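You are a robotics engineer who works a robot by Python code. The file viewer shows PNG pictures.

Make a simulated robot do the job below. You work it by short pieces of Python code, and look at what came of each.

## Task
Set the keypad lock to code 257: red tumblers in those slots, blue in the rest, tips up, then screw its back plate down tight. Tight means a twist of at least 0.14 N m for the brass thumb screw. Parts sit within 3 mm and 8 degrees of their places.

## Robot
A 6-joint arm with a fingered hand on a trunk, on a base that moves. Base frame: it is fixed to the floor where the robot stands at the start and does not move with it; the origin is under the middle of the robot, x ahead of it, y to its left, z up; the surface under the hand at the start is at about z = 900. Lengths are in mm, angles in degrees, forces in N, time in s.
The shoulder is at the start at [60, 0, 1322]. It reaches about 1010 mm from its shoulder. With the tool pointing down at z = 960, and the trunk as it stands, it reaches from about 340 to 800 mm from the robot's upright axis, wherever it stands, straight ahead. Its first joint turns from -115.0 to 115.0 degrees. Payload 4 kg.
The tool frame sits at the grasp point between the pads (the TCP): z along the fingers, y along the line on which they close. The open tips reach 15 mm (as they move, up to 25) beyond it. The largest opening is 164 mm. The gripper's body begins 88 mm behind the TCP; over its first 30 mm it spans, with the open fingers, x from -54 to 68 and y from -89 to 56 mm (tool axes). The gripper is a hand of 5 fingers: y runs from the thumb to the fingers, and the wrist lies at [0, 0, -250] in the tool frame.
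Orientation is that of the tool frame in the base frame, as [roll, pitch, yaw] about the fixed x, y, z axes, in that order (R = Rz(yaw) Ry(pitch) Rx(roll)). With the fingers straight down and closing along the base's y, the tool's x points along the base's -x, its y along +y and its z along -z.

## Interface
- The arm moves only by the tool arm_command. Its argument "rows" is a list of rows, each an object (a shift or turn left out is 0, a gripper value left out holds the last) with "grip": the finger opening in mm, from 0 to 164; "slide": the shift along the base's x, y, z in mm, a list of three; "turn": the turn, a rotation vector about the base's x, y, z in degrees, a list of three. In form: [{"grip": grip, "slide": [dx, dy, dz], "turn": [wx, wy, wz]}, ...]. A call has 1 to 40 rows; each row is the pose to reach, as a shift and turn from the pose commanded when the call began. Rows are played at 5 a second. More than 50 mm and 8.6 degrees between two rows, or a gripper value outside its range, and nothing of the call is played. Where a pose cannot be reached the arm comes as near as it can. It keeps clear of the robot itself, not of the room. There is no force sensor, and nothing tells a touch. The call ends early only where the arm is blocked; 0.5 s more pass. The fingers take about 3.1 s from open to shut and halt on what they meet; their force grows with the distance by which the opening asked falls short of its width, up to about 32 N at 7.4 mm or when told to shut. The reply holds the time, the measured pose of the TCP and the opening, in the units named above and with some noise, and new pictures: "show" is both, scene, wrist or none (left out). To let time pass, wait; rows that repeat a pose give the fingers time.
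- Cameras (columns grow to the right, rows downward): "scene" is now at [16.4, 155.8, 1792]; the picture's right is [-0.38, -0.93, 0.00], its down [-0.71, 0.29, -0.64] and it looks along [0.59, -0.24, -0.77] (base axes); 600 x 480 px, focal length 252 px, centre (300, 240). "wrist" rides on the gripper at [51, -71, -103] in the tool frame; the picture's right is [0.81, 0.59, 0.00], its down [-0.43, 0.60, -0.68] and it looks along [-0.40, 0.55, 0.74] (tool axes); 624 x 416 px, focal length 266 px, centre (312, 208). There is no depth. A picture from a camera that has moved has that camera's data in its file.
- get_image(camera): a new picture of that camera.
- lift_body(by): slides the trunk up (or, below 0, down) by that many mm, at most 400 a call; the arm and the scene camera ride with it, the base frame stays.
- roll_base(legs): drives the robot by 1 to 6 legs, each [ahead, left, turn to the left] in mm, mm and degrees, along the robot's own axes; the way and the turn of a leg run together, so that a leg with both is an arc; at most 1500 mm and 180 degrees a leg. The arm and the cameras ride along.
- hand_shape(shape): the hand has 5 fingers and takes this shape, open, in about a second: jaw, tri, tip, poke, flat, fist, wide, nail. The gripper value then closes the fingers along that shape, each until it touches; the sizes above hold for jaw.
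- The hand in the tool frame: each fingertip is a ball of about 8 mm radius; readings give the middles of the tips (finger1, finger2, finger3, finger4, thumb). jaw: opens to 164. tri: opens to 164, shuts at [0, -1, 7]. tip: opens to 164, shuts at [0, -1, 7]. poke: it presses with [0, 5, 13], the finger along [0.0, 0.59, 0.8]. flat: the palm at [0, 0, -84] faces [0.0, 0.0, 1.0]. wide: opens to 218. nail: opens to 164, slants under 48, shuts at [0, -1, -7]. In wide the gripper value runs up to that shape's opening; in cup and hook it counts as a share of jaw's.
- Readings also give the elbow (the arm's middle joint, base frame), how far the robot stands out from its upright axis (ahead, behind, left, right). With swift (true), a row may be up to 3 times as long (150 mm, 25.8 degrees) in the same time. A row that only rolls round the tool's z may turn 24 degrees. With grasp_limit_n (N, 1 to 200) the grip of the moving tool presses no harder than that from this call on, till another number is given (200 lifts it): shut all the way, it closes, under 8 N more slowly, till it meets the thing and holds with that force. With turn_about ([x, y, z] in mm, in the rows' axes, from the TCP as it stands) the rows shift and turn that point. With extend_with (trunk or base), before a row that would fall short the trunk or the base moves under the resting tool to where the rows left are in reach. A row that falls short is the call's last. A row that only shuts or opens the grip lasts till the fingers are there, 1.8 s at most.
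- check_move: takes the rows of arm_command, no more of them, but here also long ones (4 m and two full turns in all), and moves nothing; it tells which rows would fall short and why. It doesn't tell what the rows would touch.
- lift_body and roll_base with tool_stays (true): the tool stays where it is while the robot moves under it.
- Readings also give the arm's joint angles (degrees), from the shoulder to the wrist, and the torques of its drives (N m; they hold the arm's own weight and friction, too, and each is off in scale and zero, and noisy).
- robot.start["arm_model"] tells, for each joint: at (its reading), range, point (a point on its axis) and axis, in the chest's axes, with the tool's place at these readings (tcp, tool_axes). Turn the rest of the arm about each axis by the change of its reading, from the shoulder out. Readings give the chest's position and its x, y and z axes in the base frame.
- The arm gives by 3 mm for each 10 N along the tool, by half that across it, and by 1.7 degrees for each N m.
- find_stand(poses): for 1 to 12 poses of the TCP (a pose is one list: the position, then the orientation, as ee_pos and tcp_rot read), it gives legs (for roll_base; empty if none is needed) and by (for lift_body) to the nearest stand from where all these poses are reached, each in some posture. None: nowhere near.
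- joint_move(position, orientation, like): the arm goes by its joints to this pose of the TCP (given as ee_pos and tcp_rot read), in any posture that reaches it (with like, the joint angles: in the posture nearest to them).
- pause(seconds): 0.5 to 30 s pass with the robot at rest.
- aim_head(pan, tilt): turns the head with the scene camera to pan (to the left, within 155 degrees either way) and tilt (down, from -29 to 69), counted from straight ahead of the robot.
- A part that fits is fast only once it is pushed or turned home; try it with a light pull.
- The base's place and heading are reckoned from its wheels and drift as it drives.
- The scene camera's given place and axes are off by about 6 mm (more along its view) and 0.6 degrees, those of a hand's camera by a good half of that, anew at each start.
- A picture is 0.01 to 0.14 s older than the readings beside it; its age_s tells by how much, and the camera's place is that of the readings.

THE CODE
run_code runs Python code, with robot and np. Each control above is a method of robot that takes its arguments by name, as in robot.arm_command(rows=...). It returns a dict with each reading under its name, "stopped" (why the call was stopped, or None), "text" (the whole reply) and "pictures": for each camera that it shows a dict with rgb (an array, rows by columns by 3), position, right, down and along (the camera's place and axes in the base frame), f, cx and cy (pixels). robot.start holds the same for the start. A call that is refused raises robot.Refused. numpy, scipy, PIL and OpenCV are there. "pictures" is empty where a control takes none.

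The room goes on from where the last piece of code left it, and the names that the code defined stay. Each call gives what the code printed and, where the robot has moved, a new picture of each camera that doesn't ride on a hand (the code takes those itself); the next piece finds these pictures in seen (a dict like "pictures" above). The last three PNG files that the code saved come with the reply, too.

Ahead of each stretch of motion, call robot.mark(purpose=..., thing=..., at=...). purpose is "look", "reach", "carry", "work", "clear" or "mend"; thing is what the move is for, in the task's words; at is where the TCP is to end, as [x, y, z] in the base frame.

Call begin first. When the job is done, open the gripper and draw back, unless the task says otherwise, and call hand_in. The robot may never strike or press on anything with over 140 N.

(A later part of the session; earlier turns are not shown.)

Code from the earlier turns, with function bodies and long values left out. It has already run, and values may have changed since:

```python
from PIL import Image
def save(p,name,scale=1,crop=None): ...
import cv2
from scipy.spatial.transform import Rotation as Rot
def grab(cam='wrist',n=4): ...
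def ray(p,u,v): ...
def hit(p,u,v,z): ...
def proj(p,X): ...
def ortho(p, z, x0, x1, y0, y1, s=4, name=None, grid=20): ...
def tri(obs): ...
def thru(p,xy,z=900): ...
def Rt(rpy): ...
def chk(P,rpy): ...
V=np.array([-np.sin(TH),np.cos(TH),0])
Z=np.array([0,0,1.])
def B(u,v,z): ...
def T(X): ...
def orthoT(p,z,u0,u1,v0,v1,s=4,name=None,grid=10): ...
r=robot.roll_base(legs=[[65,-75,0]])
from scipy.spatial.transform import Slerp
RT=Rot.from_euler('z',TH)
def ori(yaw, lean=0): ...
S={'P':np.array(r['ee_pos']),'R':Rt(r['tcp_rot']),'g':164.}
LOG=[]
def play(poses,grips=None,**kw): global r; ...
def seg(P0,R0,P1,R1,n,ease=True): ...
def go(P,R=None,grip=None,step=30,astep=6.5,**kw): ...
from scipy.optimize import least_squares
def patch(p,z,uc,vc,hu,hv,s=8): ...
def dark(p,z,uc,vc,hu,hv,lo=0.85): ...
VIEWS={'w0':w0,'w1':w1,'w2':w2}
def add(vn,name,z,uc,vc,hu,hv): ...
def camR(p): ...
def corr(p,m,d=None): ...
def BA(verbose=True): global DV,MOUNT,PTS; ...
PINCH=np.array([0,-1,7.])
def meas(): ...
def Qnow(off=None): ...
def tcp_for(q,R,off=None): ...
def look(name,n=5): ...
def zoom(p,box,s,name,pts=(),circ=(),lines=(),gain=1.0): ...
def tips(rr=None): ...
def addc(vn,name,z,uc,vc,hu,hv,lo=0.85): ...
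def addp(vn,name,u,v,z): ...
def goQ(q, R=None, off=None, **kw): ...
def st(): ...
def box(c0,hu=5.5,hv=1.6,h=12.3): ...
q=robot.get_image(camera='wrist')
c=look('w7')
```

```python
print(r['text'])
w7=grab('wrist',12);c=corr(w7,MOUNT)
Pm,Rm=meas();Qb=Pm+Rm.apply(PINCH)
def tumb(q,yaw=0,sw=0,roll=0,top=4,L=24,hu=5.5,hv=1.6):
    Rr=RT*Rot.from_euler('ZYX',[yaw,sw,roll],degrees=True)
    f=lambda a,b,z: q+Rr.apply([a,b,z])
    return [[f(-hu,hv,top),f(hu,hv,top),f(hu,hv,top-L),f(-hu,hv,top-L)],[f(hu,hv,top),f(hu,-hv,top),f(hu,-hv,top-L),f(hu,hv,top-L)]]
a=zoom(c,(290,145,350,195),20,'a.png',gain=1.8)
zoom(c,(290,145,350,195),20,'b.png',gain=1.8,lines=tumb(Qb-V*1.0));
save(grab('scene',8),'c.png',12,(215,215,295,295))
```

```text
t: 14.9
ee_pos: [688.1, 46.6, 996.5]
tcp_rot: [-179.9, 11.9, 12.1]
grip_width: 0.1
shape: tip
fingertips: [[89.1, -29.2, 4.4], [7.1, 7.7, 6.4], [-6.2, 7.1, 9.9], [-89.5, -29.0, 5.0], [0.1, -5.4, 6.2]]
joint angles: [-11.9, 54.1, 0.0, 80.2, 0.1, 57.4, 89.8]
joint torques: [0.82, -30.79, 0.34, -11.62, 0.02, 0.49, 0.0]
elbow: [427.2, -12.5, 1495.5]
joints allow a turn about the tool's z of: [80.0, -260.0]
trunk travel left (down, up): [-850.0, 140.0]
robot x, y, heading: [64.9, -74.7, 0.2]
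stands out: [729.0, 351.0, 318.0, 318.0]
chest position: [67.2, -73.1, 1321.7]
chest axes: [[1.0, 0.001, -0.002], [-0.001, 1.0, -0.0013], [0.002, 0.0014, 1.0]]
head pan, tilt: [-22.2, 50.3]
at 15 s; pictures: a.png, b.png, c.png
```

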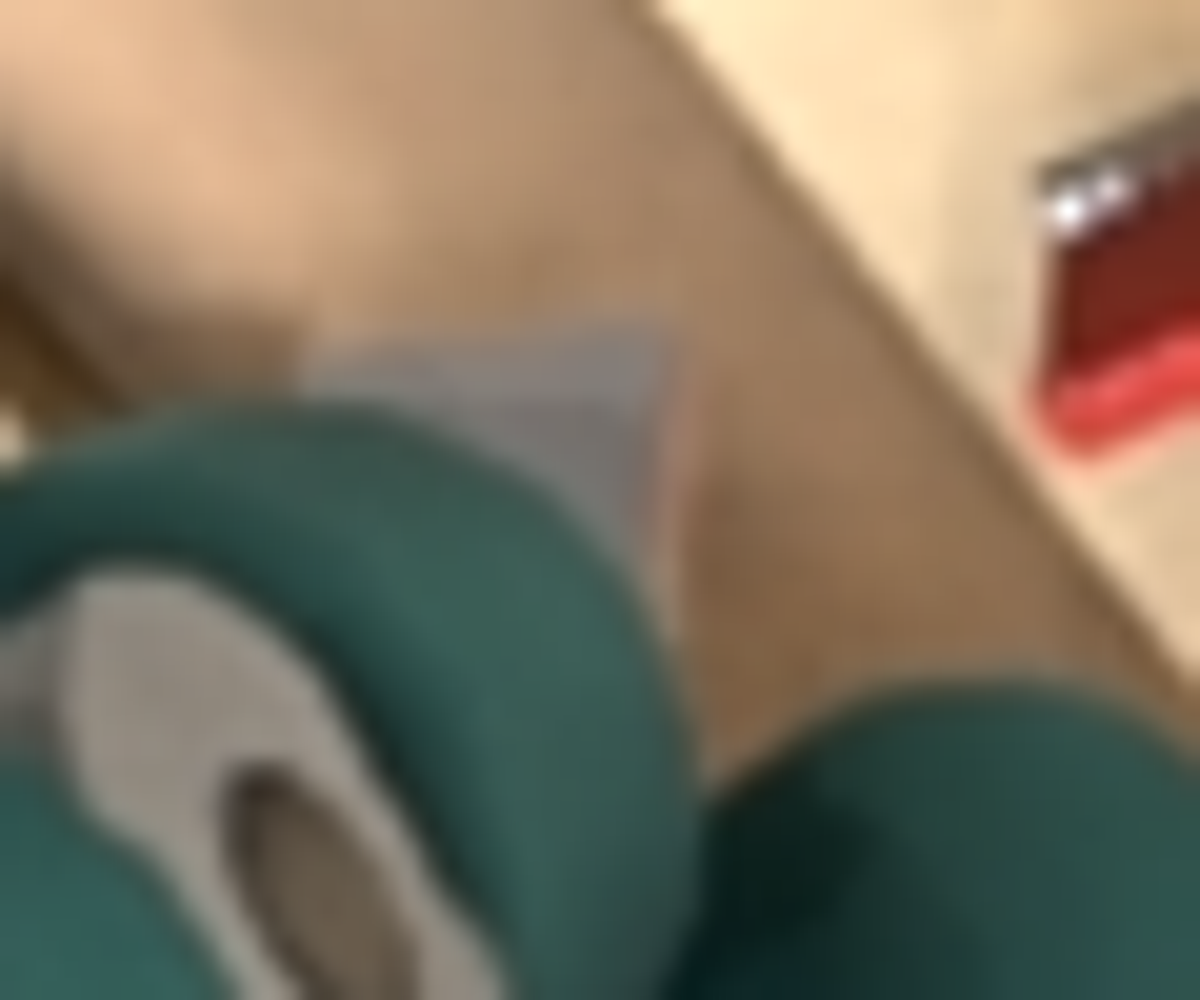

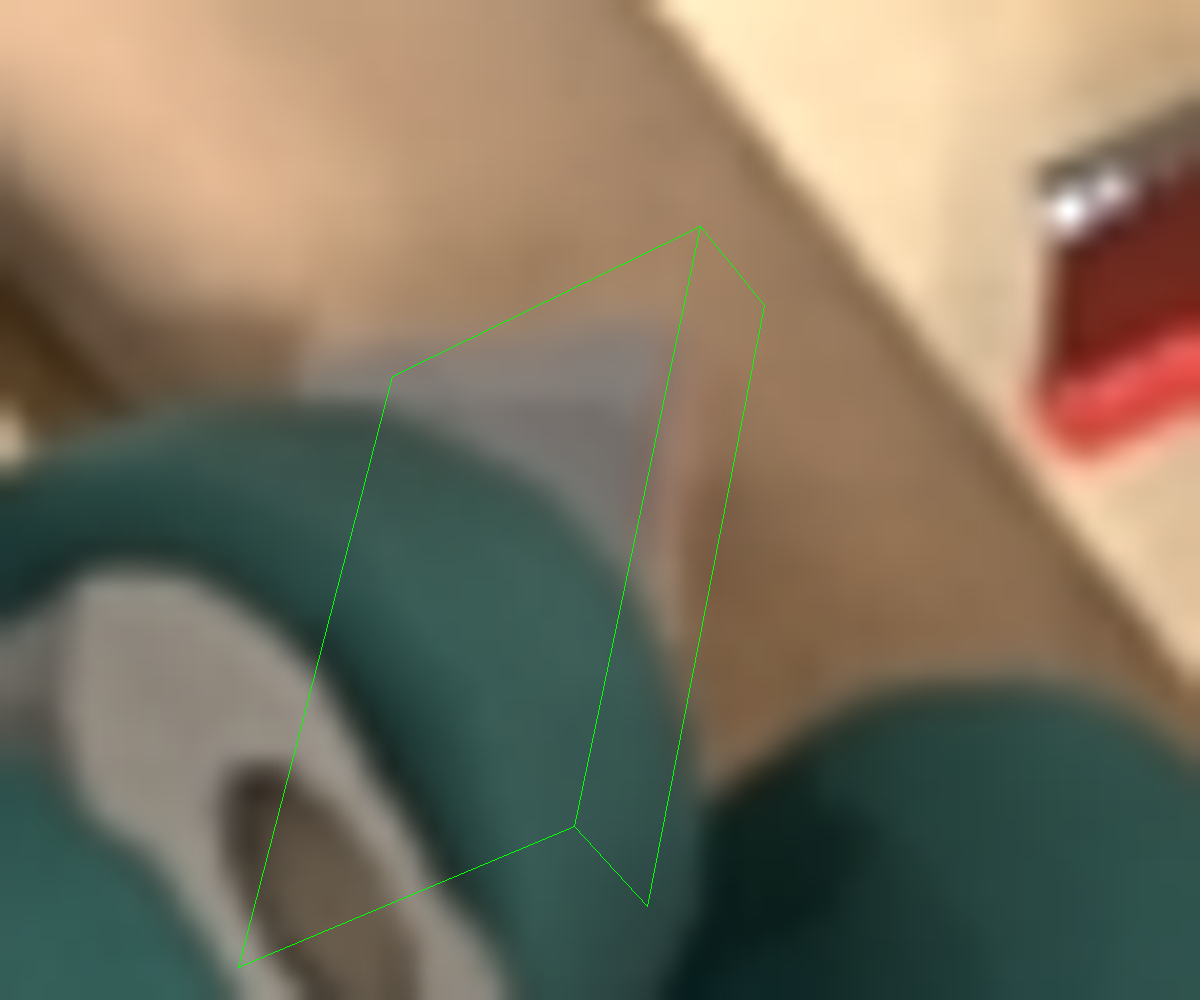

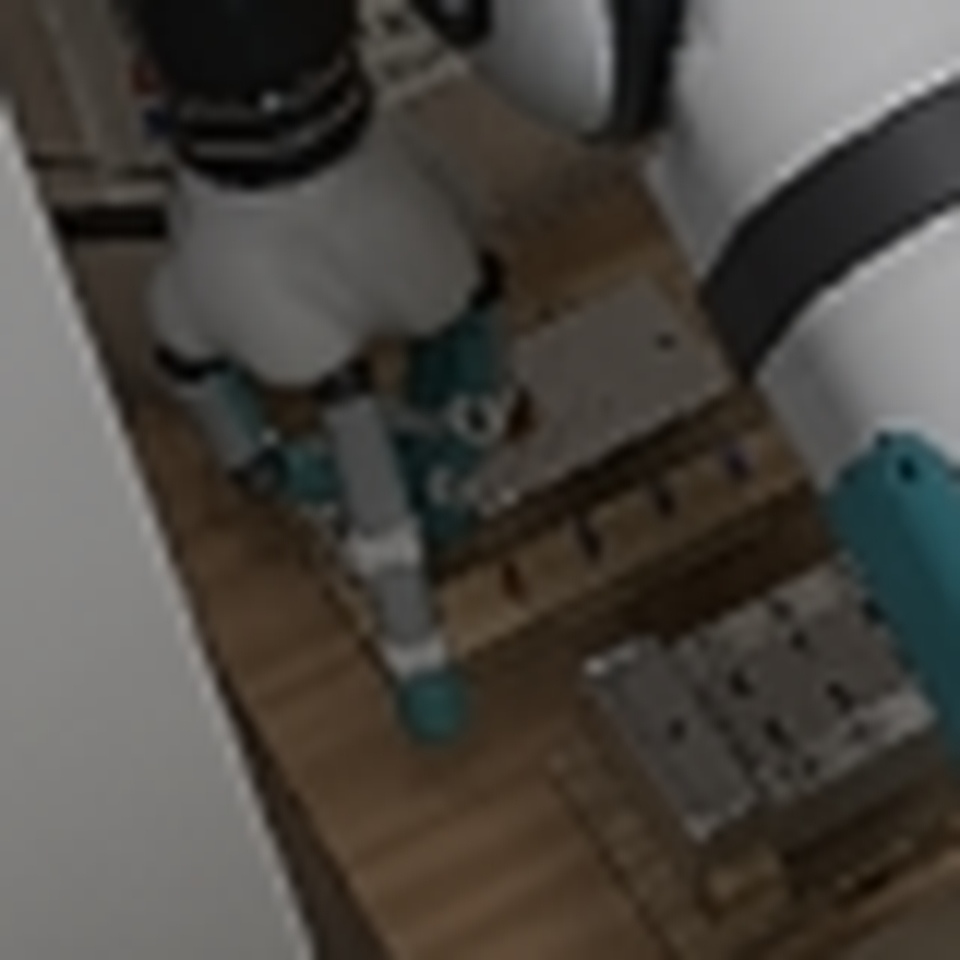

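```python
def pl(pt,a,b):
    d=b-a; return ((pt-a)[0]*d[1]-(pt-a)[1]*d[0])/np.linalg.norm(d)
def tpose(x,Qb):
    # x: bottom centre offset (u,v,z) from pinch, yaw, swing, roll
    Rr=RT*Rot.from_euler('ZYX',x[3:6],degrees=True); b=Qb+B(*x[:3])
    return lambda a,bb,z: b+Rr.apply([a,bb,z])
def tlines(f,hu=5.4,hv=1.6,L=24):
    return [[f(-hu,hv,0),f(hu,hv,0),f(hu,hv,L),f(-hu,hv,L)],[f(hu,hv,0),f(hu,-hv,0),f(hu,-hv,L),f(hu,hv,L)]]
def fit_t(c,Qb,A_,B_,side,sil,Lb=18.4,hu=5.4,hv=1.6,pv=(-1,-1)):
    def res(x):
        f=tpose(x,Qb);pr=lambda *a:proj(c,f(*a))
        o=[(pr(hu,hv,0)-B_)/0.4]
        if A_ is not None: o.append((pr(-hu,hv,0)-A_)/0.6)
        o.append([pl(side,pr(hu,hv,0),pr(hu,hv,10))/0.4])
        if sil is not None: o.append([pl(sil,pr(hu,-hv,0),pr(hu,-hv,10))/0.5])
        o.append((T(f(0,0,Lb)-Qb)-np.array([pv[0],pv[1],0]))/np.array([1.5,1.2,1.0]))
        o.append(x[3:]/np.array([30,10,10]))
        return np.concatenate(o)
    s=least_squares(res,[0,0,-Lb,0,0,0]);C=np.linalg.inv(s.jac.T@s.jac)
    print('fit',s.x,'sd',np.sqrt(np.diag(C)),'res',s.fun)
    return s.x
o=np.array([290,145.])
x=fit_t(c,Qb,o+np.array([298,360])/20,o+np.array([672,315])/20,o+np.array([632,560])/20,o+np.array([700,520])/20)
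zoom(c,(290,145,350,195),20,'b.png',gain=1.8,lines=tlines(tpose(x,Qb)))
im=np.asarray(w7['rgb'])[150:185,298:335]
g=im/im.sum(-1,keepdims=True); ch=np.clip((g[...,2]-g[...,0]+0.2)/0.25,0,1)*255
Image.fromarray(np.hstack([ch,np.clip((im.mean(-1)-40)*5,0,255)]).astype(np.uint8)).resize((37*2*18,35*18),Image.BICUBIC).save('a.png')
orthoT(c,927.4,660,700,-200,-80,10,'c.png');
```

```text
fit [ -1.4  -0.  -18.  -20.5   1.4   2.6] sd [0.7 0.7 1.  2.7 2.2 4.4] res [ 0.1 -0.2  0.9  0.4 -0.5  1.6 -0.2  0.   0.4 -0.7  0.1  0.3]
at 15 s; pictures: b.png, a.png, c.png
```

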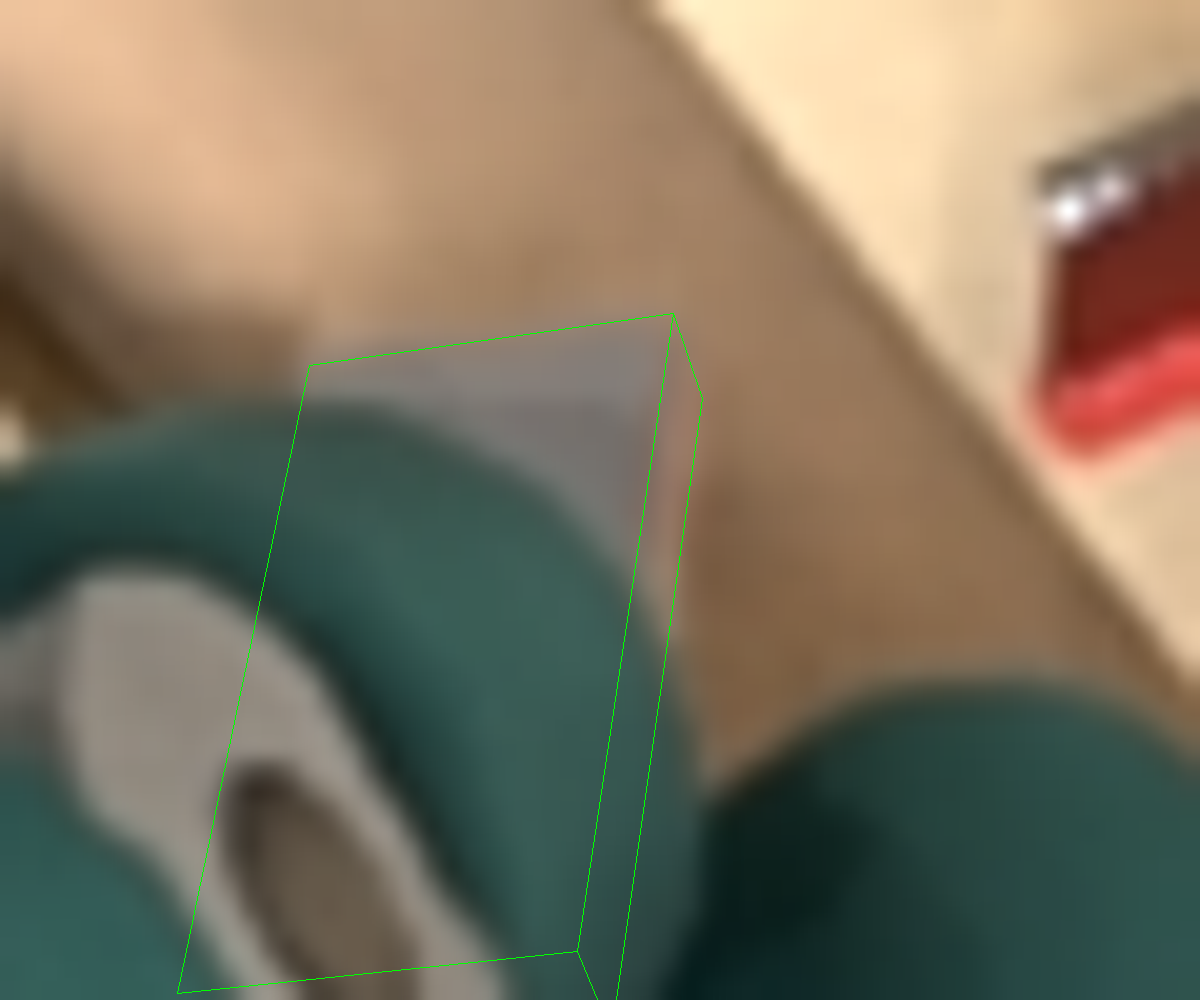

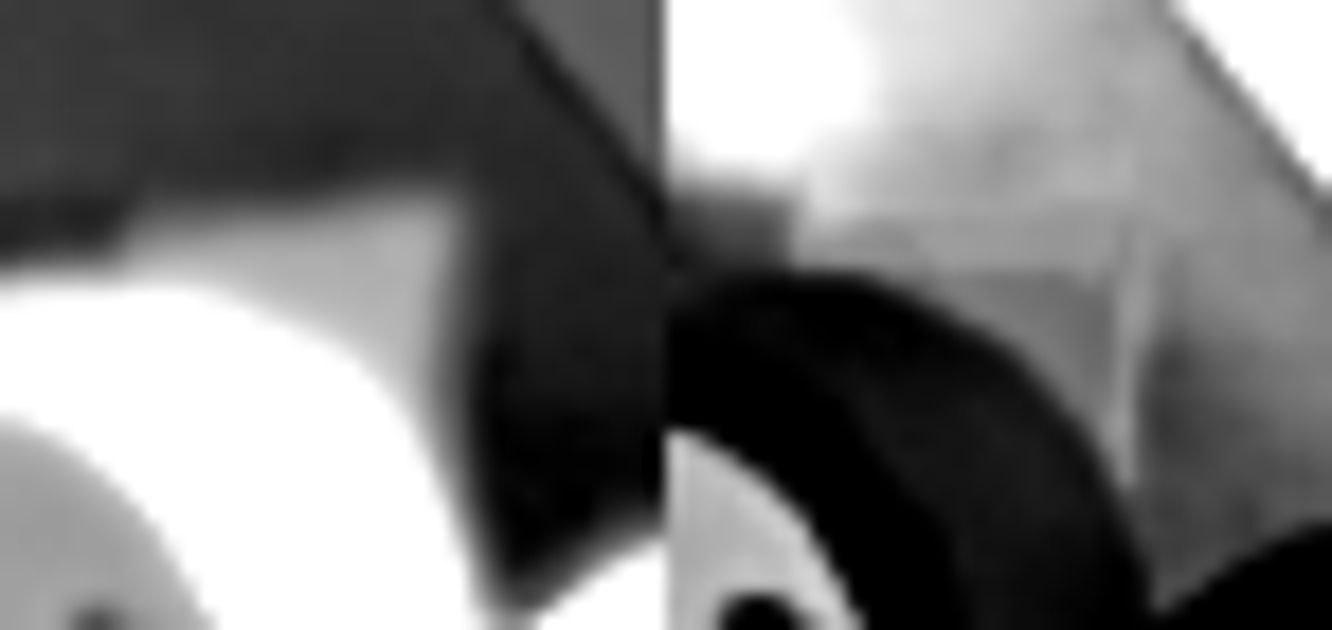

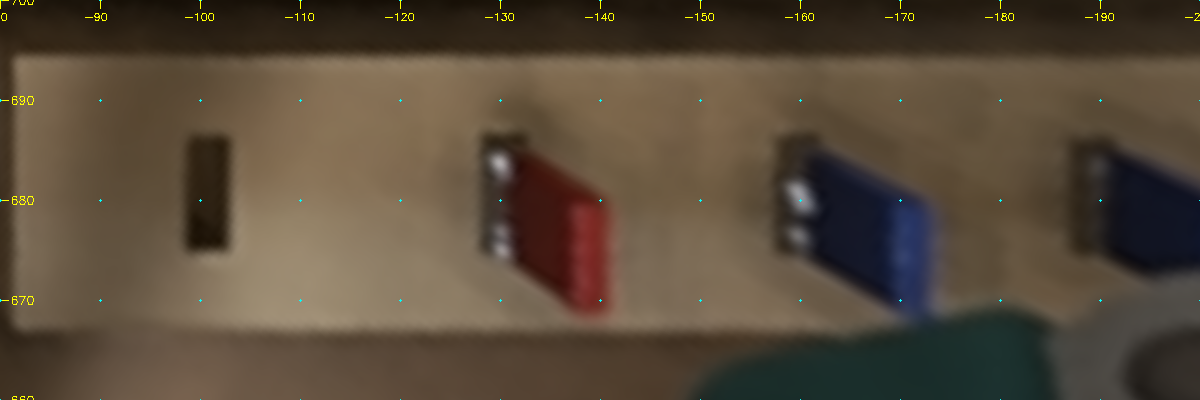

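```python
q=grab('wrist',4)
d=np.abs(q['rgb']-VIEWS['w7']['rgb']).mean(-1);print(d.max(),d.mean())
save(q,'a.png',1.5)
orthoT(corr(VIEWS['w7'],MOUNT),957.2,530,620,-260,-140,7,'b.png');
a=orthoT(corr(VIEWS['w7'],MOUNT),924.8,705,790,-130,-75,8);b=orthoT(corr(VIEWS['w4'],MOUNT),924.8,705,790,-130,-75,8);b2=orthoT(corr(VIEWS['w3'],MOUNT),924.8,705,790,-130,-75,8)
Image.fromarray(np.hstack([a,b,b2])).save('c.png')
```

```text
10.633333333333326 3.108271439431295
at 15 s; pictures: a.png, b.png, c.png
```

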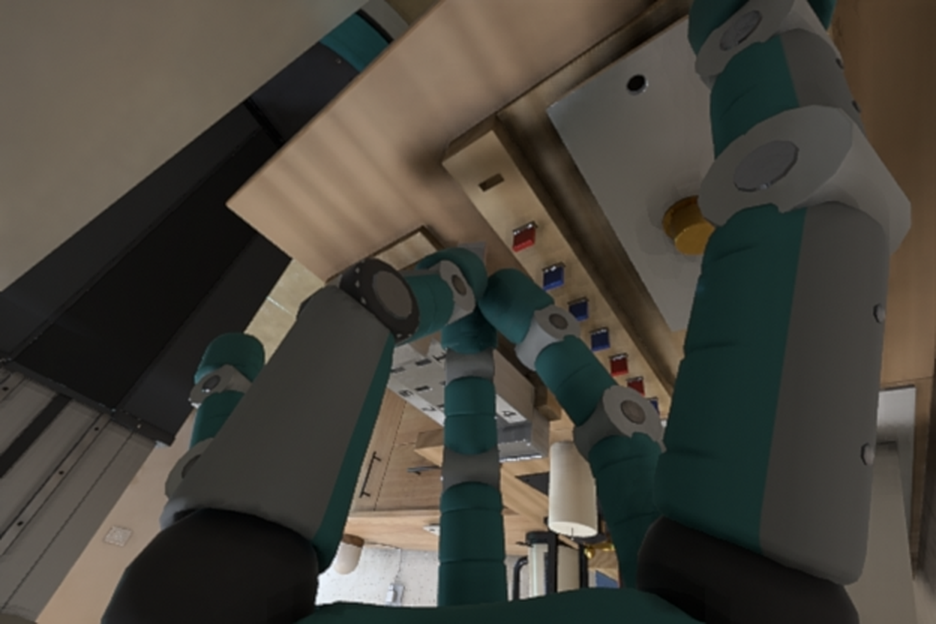

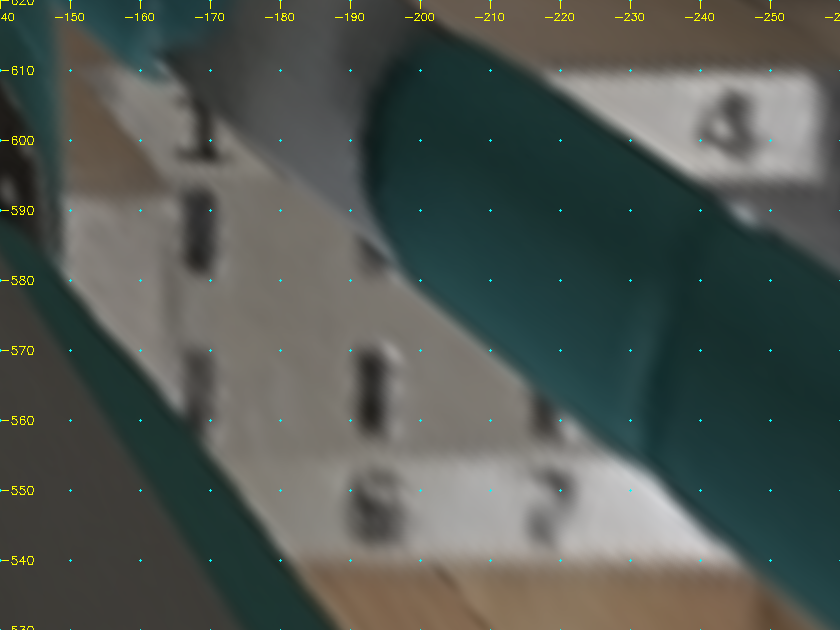

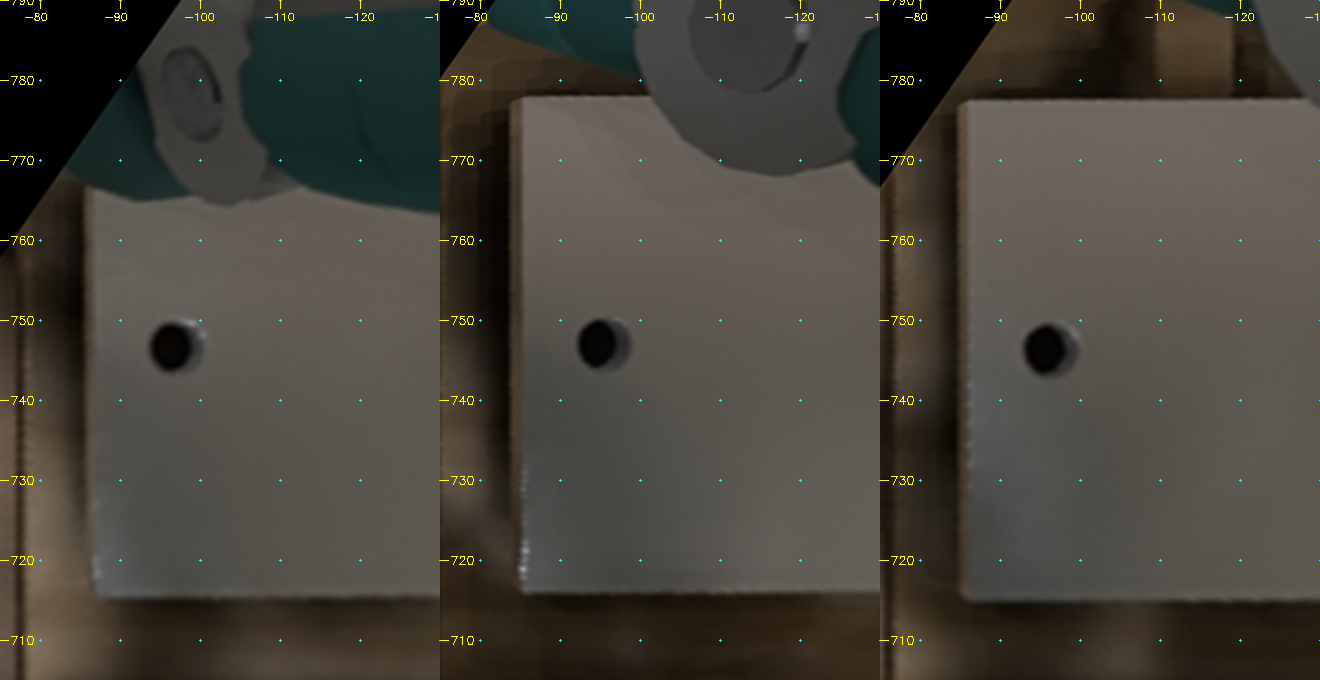

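```python
BIAS=B(-1.6,0.8,0.7); EROT=Rot.from_rotvec(B(0.05,0.2,0),degrees=True)
def actual(): return S['P']+BIAS, EROT*S['R']
def cmd_for(pt,Ract,off): return B(*pt)-Ract.apply(off)-BIAS, EROT.inv()*Ract
def bez(ctrl,n,ease=0.6):
    s=np.arange(1,n+1)/n; s=(1-ease)*s+ease*(3*s**2-2*s**3); out=[]
    for a in s:
        c=np.array(ctrl,float)
        while len(c)>1: c=c[:-1]*(1-a)+c[1:]*a
        out.append(c[0])
    return out,s
def curve(mids,P1,R1,n,P0=None,R0=None,rs=(0,1)):
    P0=S['P'] if P0 is None else P0; R0=S['R'] if R0 is None else R0
    ps,s=bez([P0]+list(mids)+[P1],n); sl=Slerp([0,1],Rot.concatenate([R0,R1]))
    return [(p,sl(float(np.clip((a-rs[0])/(rs[1]-rs[0]),0,1)))) for p,a in zip(ps,s)]
# tumbler frame in the tool
Pm,Rm=meas()
HB=PINCH+Rm.inv().apply(B(*x[:3])); HR=Rm.inv()*RT*Rot.from_euler('ZYX',[x[3],x[4]*0.6,x[5]*0.6],degrees=True)
SL={i+1:np.array([586.15 if i<4 else 563.15,-167.25-24.95*(i%4),957.2]) for i in range(8)}
Rins=RT*HR.inv()
P1,R1=cmd_for(SL[6]+[0,0,7],Rins,HB)
ps=curve([S['P']+B(-25,-20,25),P1+B(10,8,35)],P1,R1,10,rs=(0,0.85))
for P,R in ps: print(T(P+BIAS+R.apply(HB)),end=' ')
robot.mark(purpose='carry',thing='blue tumbler',at=list(P1-Z*19))
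play(ps);st();print(r['fingertips'])
c=look('w8',8)
def slotbox(s,hu=5.75,hv=2.1,dz=0):
    u,v,z=s; return [B(u+a*hu,v+b*hv,z+dz) for a,b in [(-1,-1),(1,-1),(1,1),(-1,1)]]
def held(P=None,R=None):
    if P is None: P,R=meas()
    return lambda a,b,z: P+R.apply(HB+HR.apply([a,b,z]))
zoom(c,(270,110,370,200),13,'a.png',gain=1.3);zoom(c,(270,110,370,200),13,'b.png',gain=1.3,lines=[slotbox(SL[i]) for i in SL]+tlines(held()));save(c,'c.png',2)
```

```text
[ 674.5 -104.1  976. ] [ 665.5 -111.3  981.3] [ 652.  -122.   986.2] [ 634.7 -135.7  989.7] [ 615.6 -150.8  990.6] [ 597.2 -165.4  988.5] [ 582.  -177.4  983.7] [ 571.5 -185.8  976.9] [ 565.6 -190.4  969.8] [ 563.2 -192.2  964.2] t 17.2 stop None tcpT [ 567.1 -192.4  989.7] err [-0.3 -0.2  1.3] rot err [-0.3  0.2  0.1] grip 0.1
Q [ 565.51 -192.21  982.82] tips [[6.8, 7.5, 8.5], [-6.2, 7.1, 9.9], [0.1, -5.4, 6.2]] spread [[638.1, -135.7, 966.2], [473.8, -195.7, 1002.1]] tq [0.83, -25.84, 0.01, -9.36, -0.23, 0.33, 0.08]
[[89.1, -29.2, 4.4], [6.8, 7.5, 8.5], [-6.2, 7.1, 9.9], [-89.5, -29.0, 5.0], [0.1, -5.4, 6.2]]
at 17 s; pictures: scene, a.png, b.png, c.png
```

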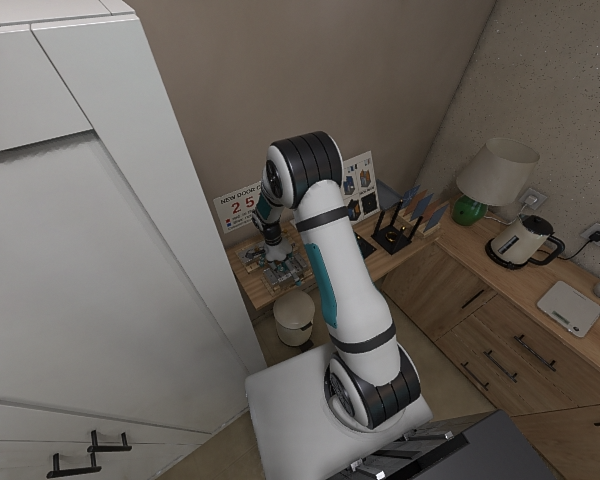

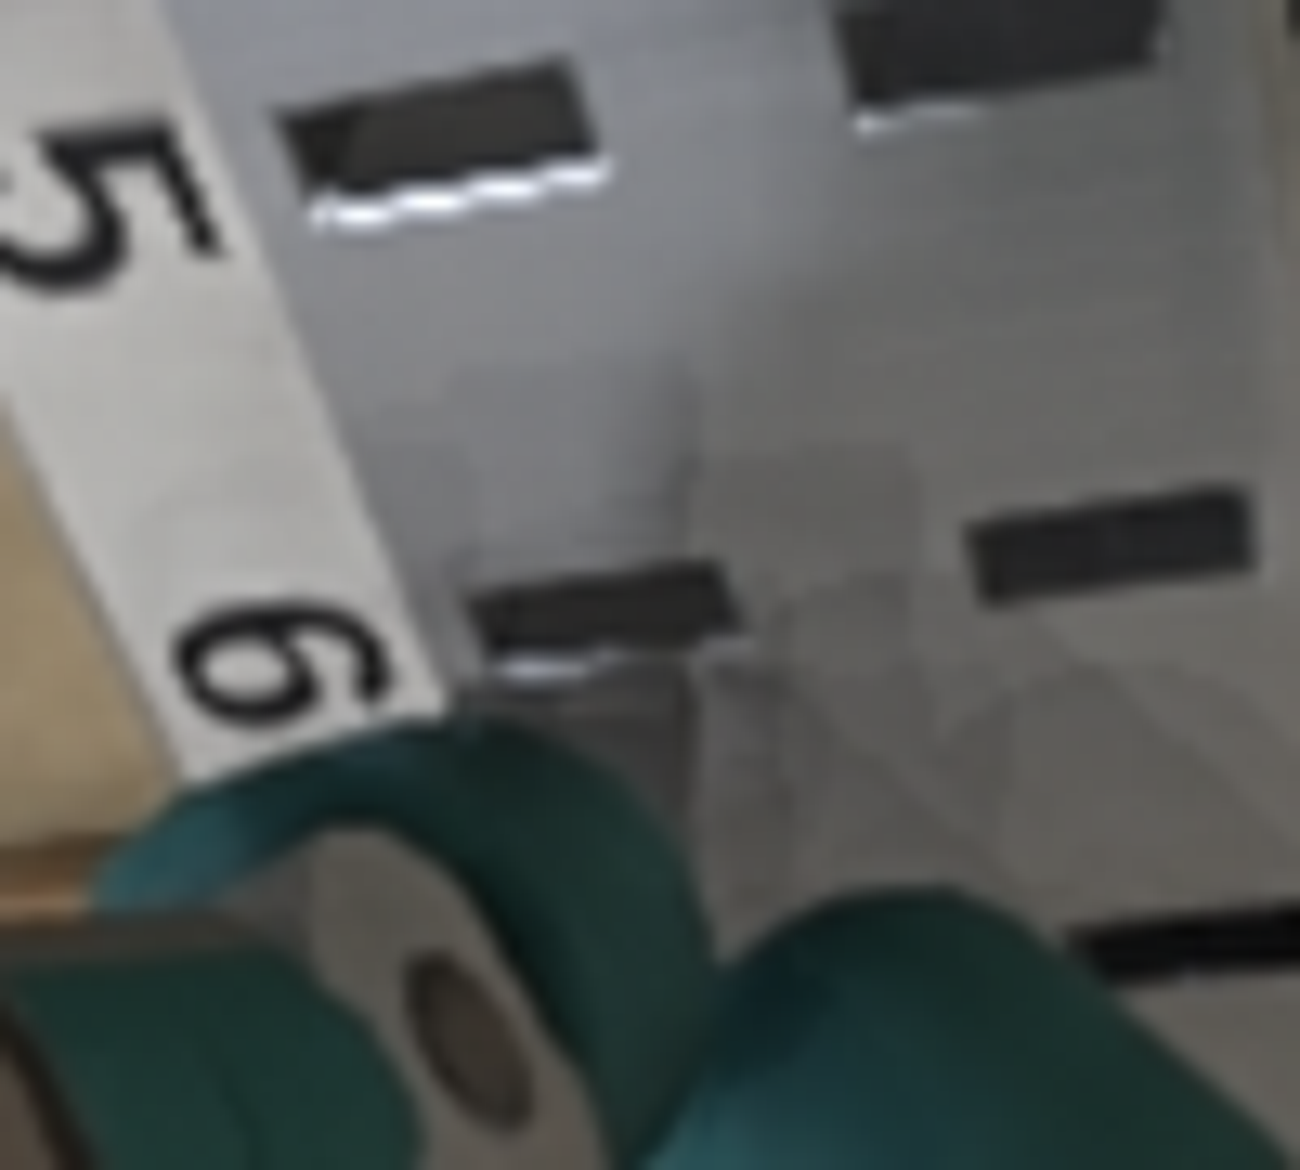

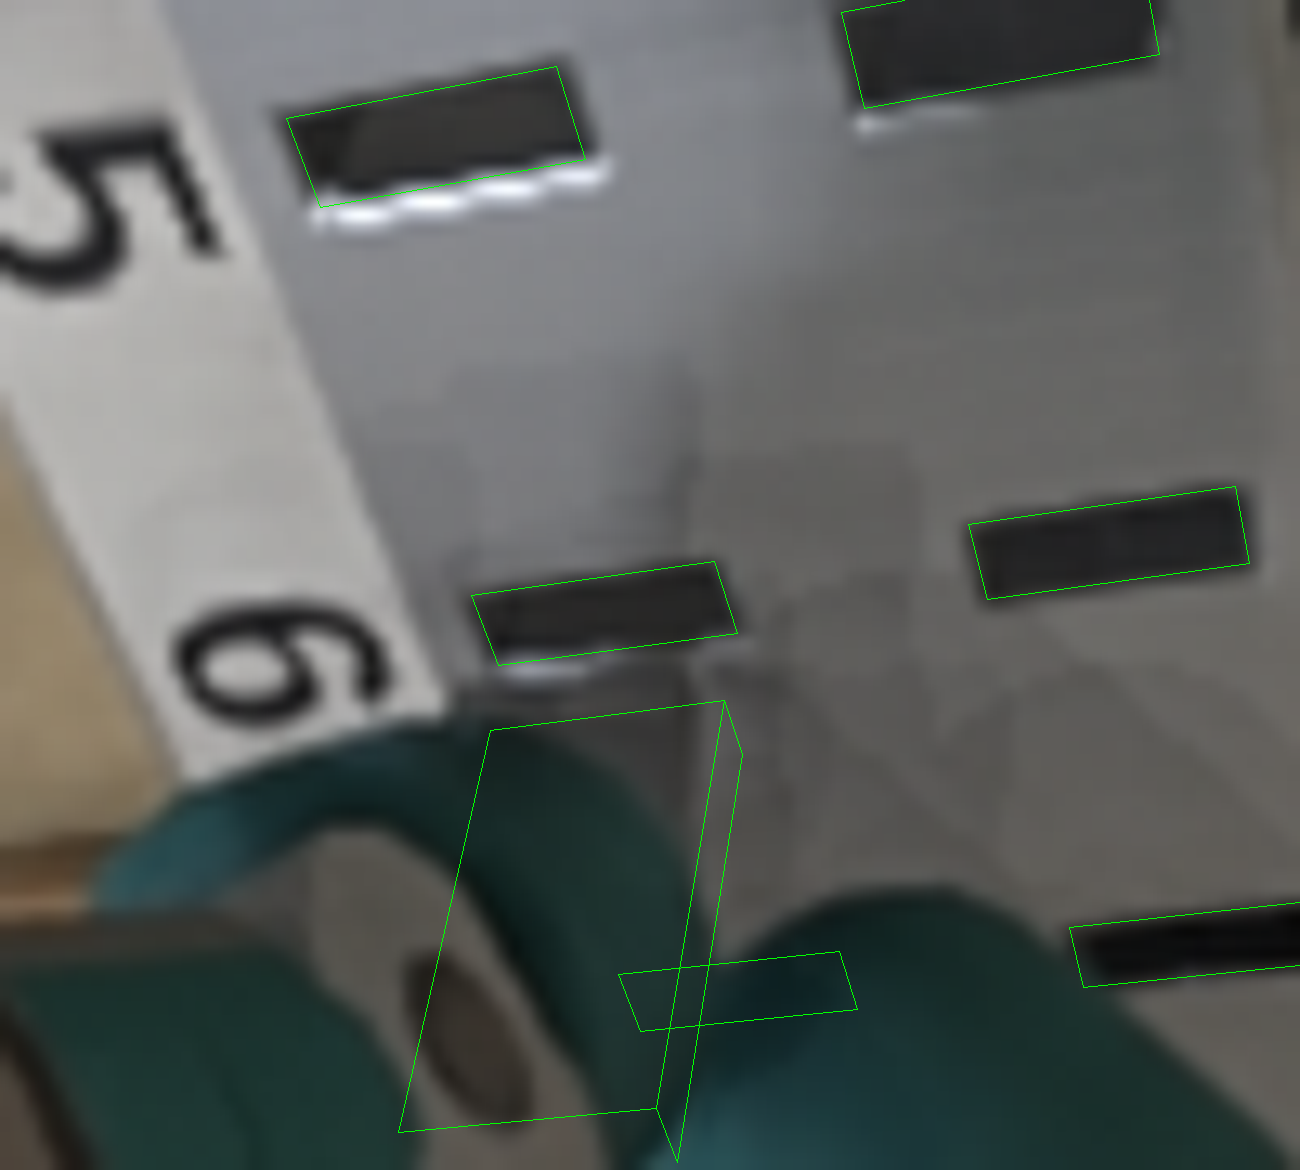

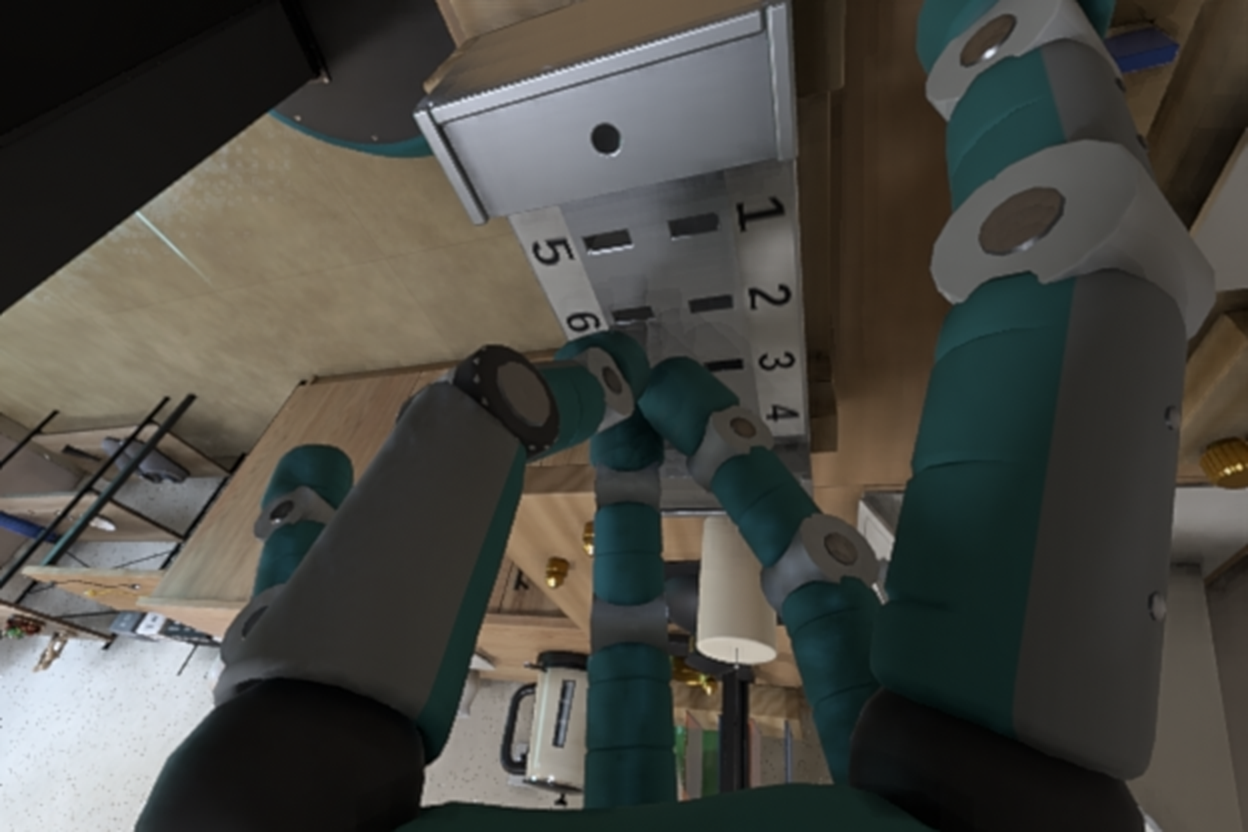

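```python
# rigid tool->camera
Rtc0=np.stack([[0.809,0.5878,0],[-0.4329,0.5958,-0.6765],[-0.3976,0.5473,0.7365]],1);u_,_,vt=np.linalg.svd(Rtc0);Rtc0=u_@vt
Ptc0=np.array([51.4,-70.8,-103.2])
def cam_of(P,R,img):
    M=R.as_matrix()@Rtc0
    return corr(dict(rgb=img,position=P+R.apply(Ptc0),right=M[:,0],down=M[:,1],along=M[:,2],f=265.6,cx=312.,cy=208.),MOUNT)
def tool_of(p):
    R=Rot.from_matrix(camR(p)@Rtc0.T); return p['position']-R.apply(Ptc0),R
def fuse(p,rr=None):
    rr=rr or r
    P1,R1=tool_of(p);P2,R2=np.array(rr['ee_pos']),Rt(rr['tcp_rot'])
    return (P1+P2)/2,Rot.concatenate([R1,R2]).mean()
def look2(name,n=8):
    p=grab('wrist',n);p['r']=r;p['S']=dict(S);VIEWS2[name]=p
    P,R=fuse(p);print('fused-cmd',T(P-S['P']),T((R*S['R'].inv()).as_rotvec(degrees=True)))
    return cam_of(P,R,p['rgb']),P,R
VIEWS2={}
c,Pf,Rf=look2('a')
Qb=Pf+Rf.apply(PINCH)
def enh(c,box=(294,146,334,182),s=24,name='a.png',lines=(),lo=None,hi=None):
    q=dict(c);sub=c['rgb'][box[1]:box[3],box[0]:box[2]]
    lo=np.percentile(sub,2) if lo is None else lo;hi=np.percentile(sub,97) if hi is None else hi
    q['rgb']=np.clip((c['rgb']-lo)/(hi-lo),0,1)*255
    im=zoom(q,box,s,None,lines=lines).copy()
    for xx in range(box[0]+(-box[0])%5,box[2],5): cv2.putText(im,str(xx),((xx-box[0])*s-12,14),0,0.45,(255,255,0),1)
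    for yy in range(box[1]+(-box[1])%5,box[3],5):
        cv2.putText(im,str(yy),(2,(yy-box[1])*s+5),0,0.45,(255,255,0),1)
        for xx in range(box[0]+(-box[0])%5,box[2],5): cv2.circle(im,((xx-box[0])*s,(yy-box[1])*s),1,(0,255,255),-1)
    if name: Image.fromarray(im).save(name)
    return im
enh(c)
orthoT(c,957.2,545,605,-225,-155,14,'b.png',5);
```

```text
fused-cmd [-0.3  0.5  1.5] [-0.3  0.2  0. ]
at 17 s; pictures: a.png, b.png
```

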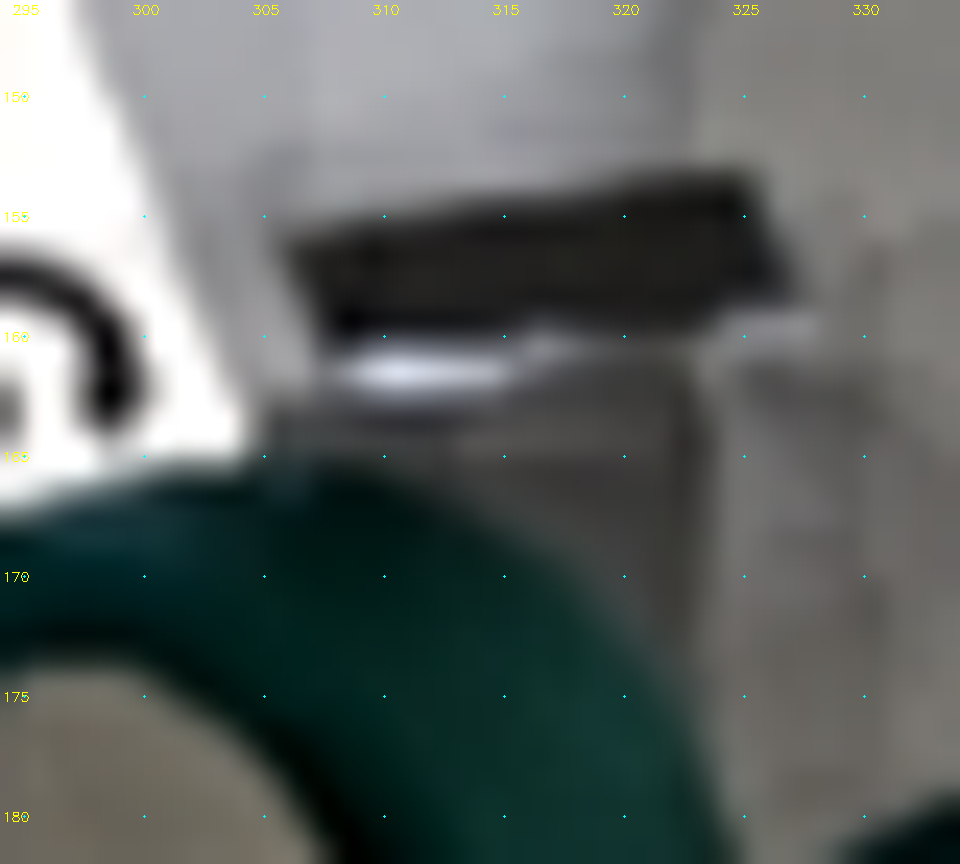

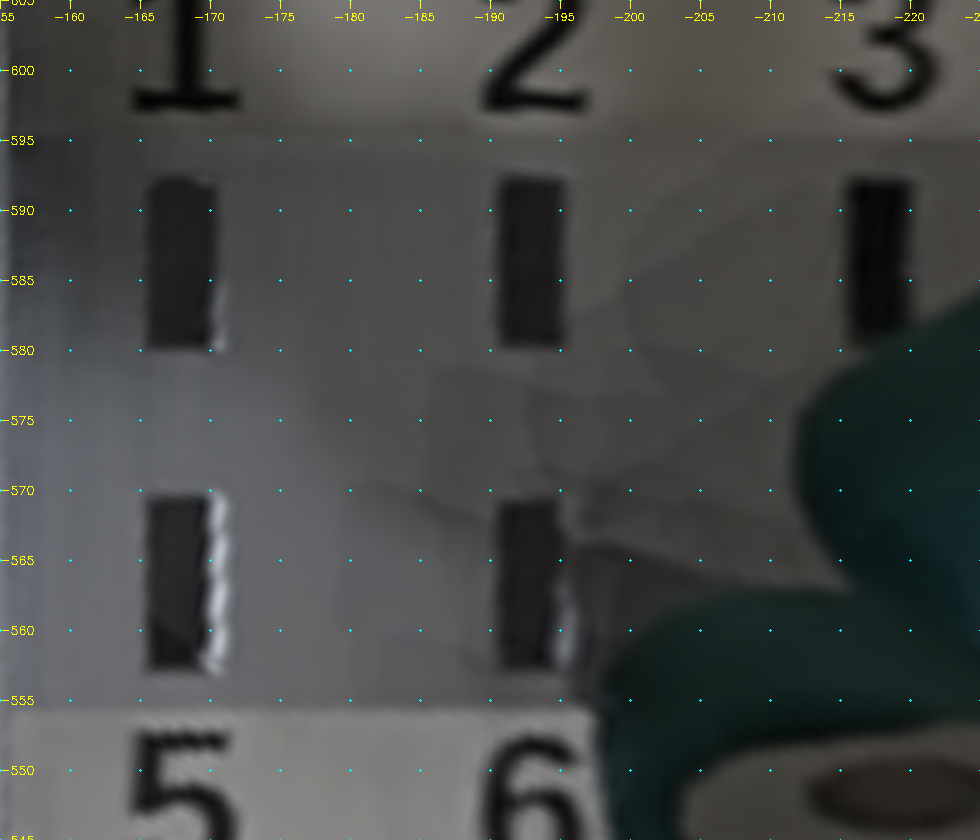

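```python
x=fit_t(c,Qb,np.array([304.6,163.1]),np.array([323.0,160.6]),np.array([321.6,173.]),np.array([323.8,168.]),pv=(-1.2,-1.5))
f=tpose(x,Qb);b=f(0,0,0);print('bottom',T(b))
HB=Rf.inv().apply(b-Pf);HR=Rf.inv()*RT*Rot.from_euler('ZYX',x[3:6],degrees=True)
d=(b-c['position']);d/=np.linalg.norm(d);print(T(d))
tgt=B(563.2,-193.0,957.2)
dl=tgt+d*(1.5/d[2])-b;print('delta',T(dl))
play([(S['P']+dl*np.array([1,1,0.6]),S['R']),(S['P']+dl,S['R'])]);st()
c,Pf,Rf=look2('b')
a=enh(c,name=None);b_=enh(c,name=None,lines=tlines(held(Pf,Rf))+[slotbox((563.2,-193,957.2),6.2,2.45)])
Image.fromarray(np.hstack([a,b_])).save('a.png')
orthoT(c,957.2,545,605,-225,-155,14,'b.png',5);
```

```text
fit [ -2.1   0.  -18.5  -1.3   1.6   3.7] sd [0.4 0.9 1.  2.8 2.1 4.5] res [-0.2  0.1 -0.  -0.  -0.1 -0.3 -0.3  0.3 -0.1 -0.   0.2  0.4]
bottom [ 563.4 -191.5  964.5]
[-0.3 -0.6 -0.7]
delta [ 0.4 -0.3 -5.8]
t 17.8 stop None tcpT [ 566.3 -192.5  984.2] err [-1.5  0.1  1.6] rot err [-0.4  0.3 -0. ] grip 0.1
Q [ 564.68 -192.25  977.32] tips [[6.8, 7.5, 8.5], [-6.2, 7.1, 9.9], [0.1, -5.4, 6.2]] spread [[637.3, -135.9, 960.5], [473.0, -195.6, 996.7]] tq [0.83, -25.94, 0.17, -9.4, -0.18, 0.34, 0.0]
fused-cmd [-1.4  0.3  1.8] [-0.4  0.3  0.1]
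at 18 s; pictures: scene, a.png, b.png
```

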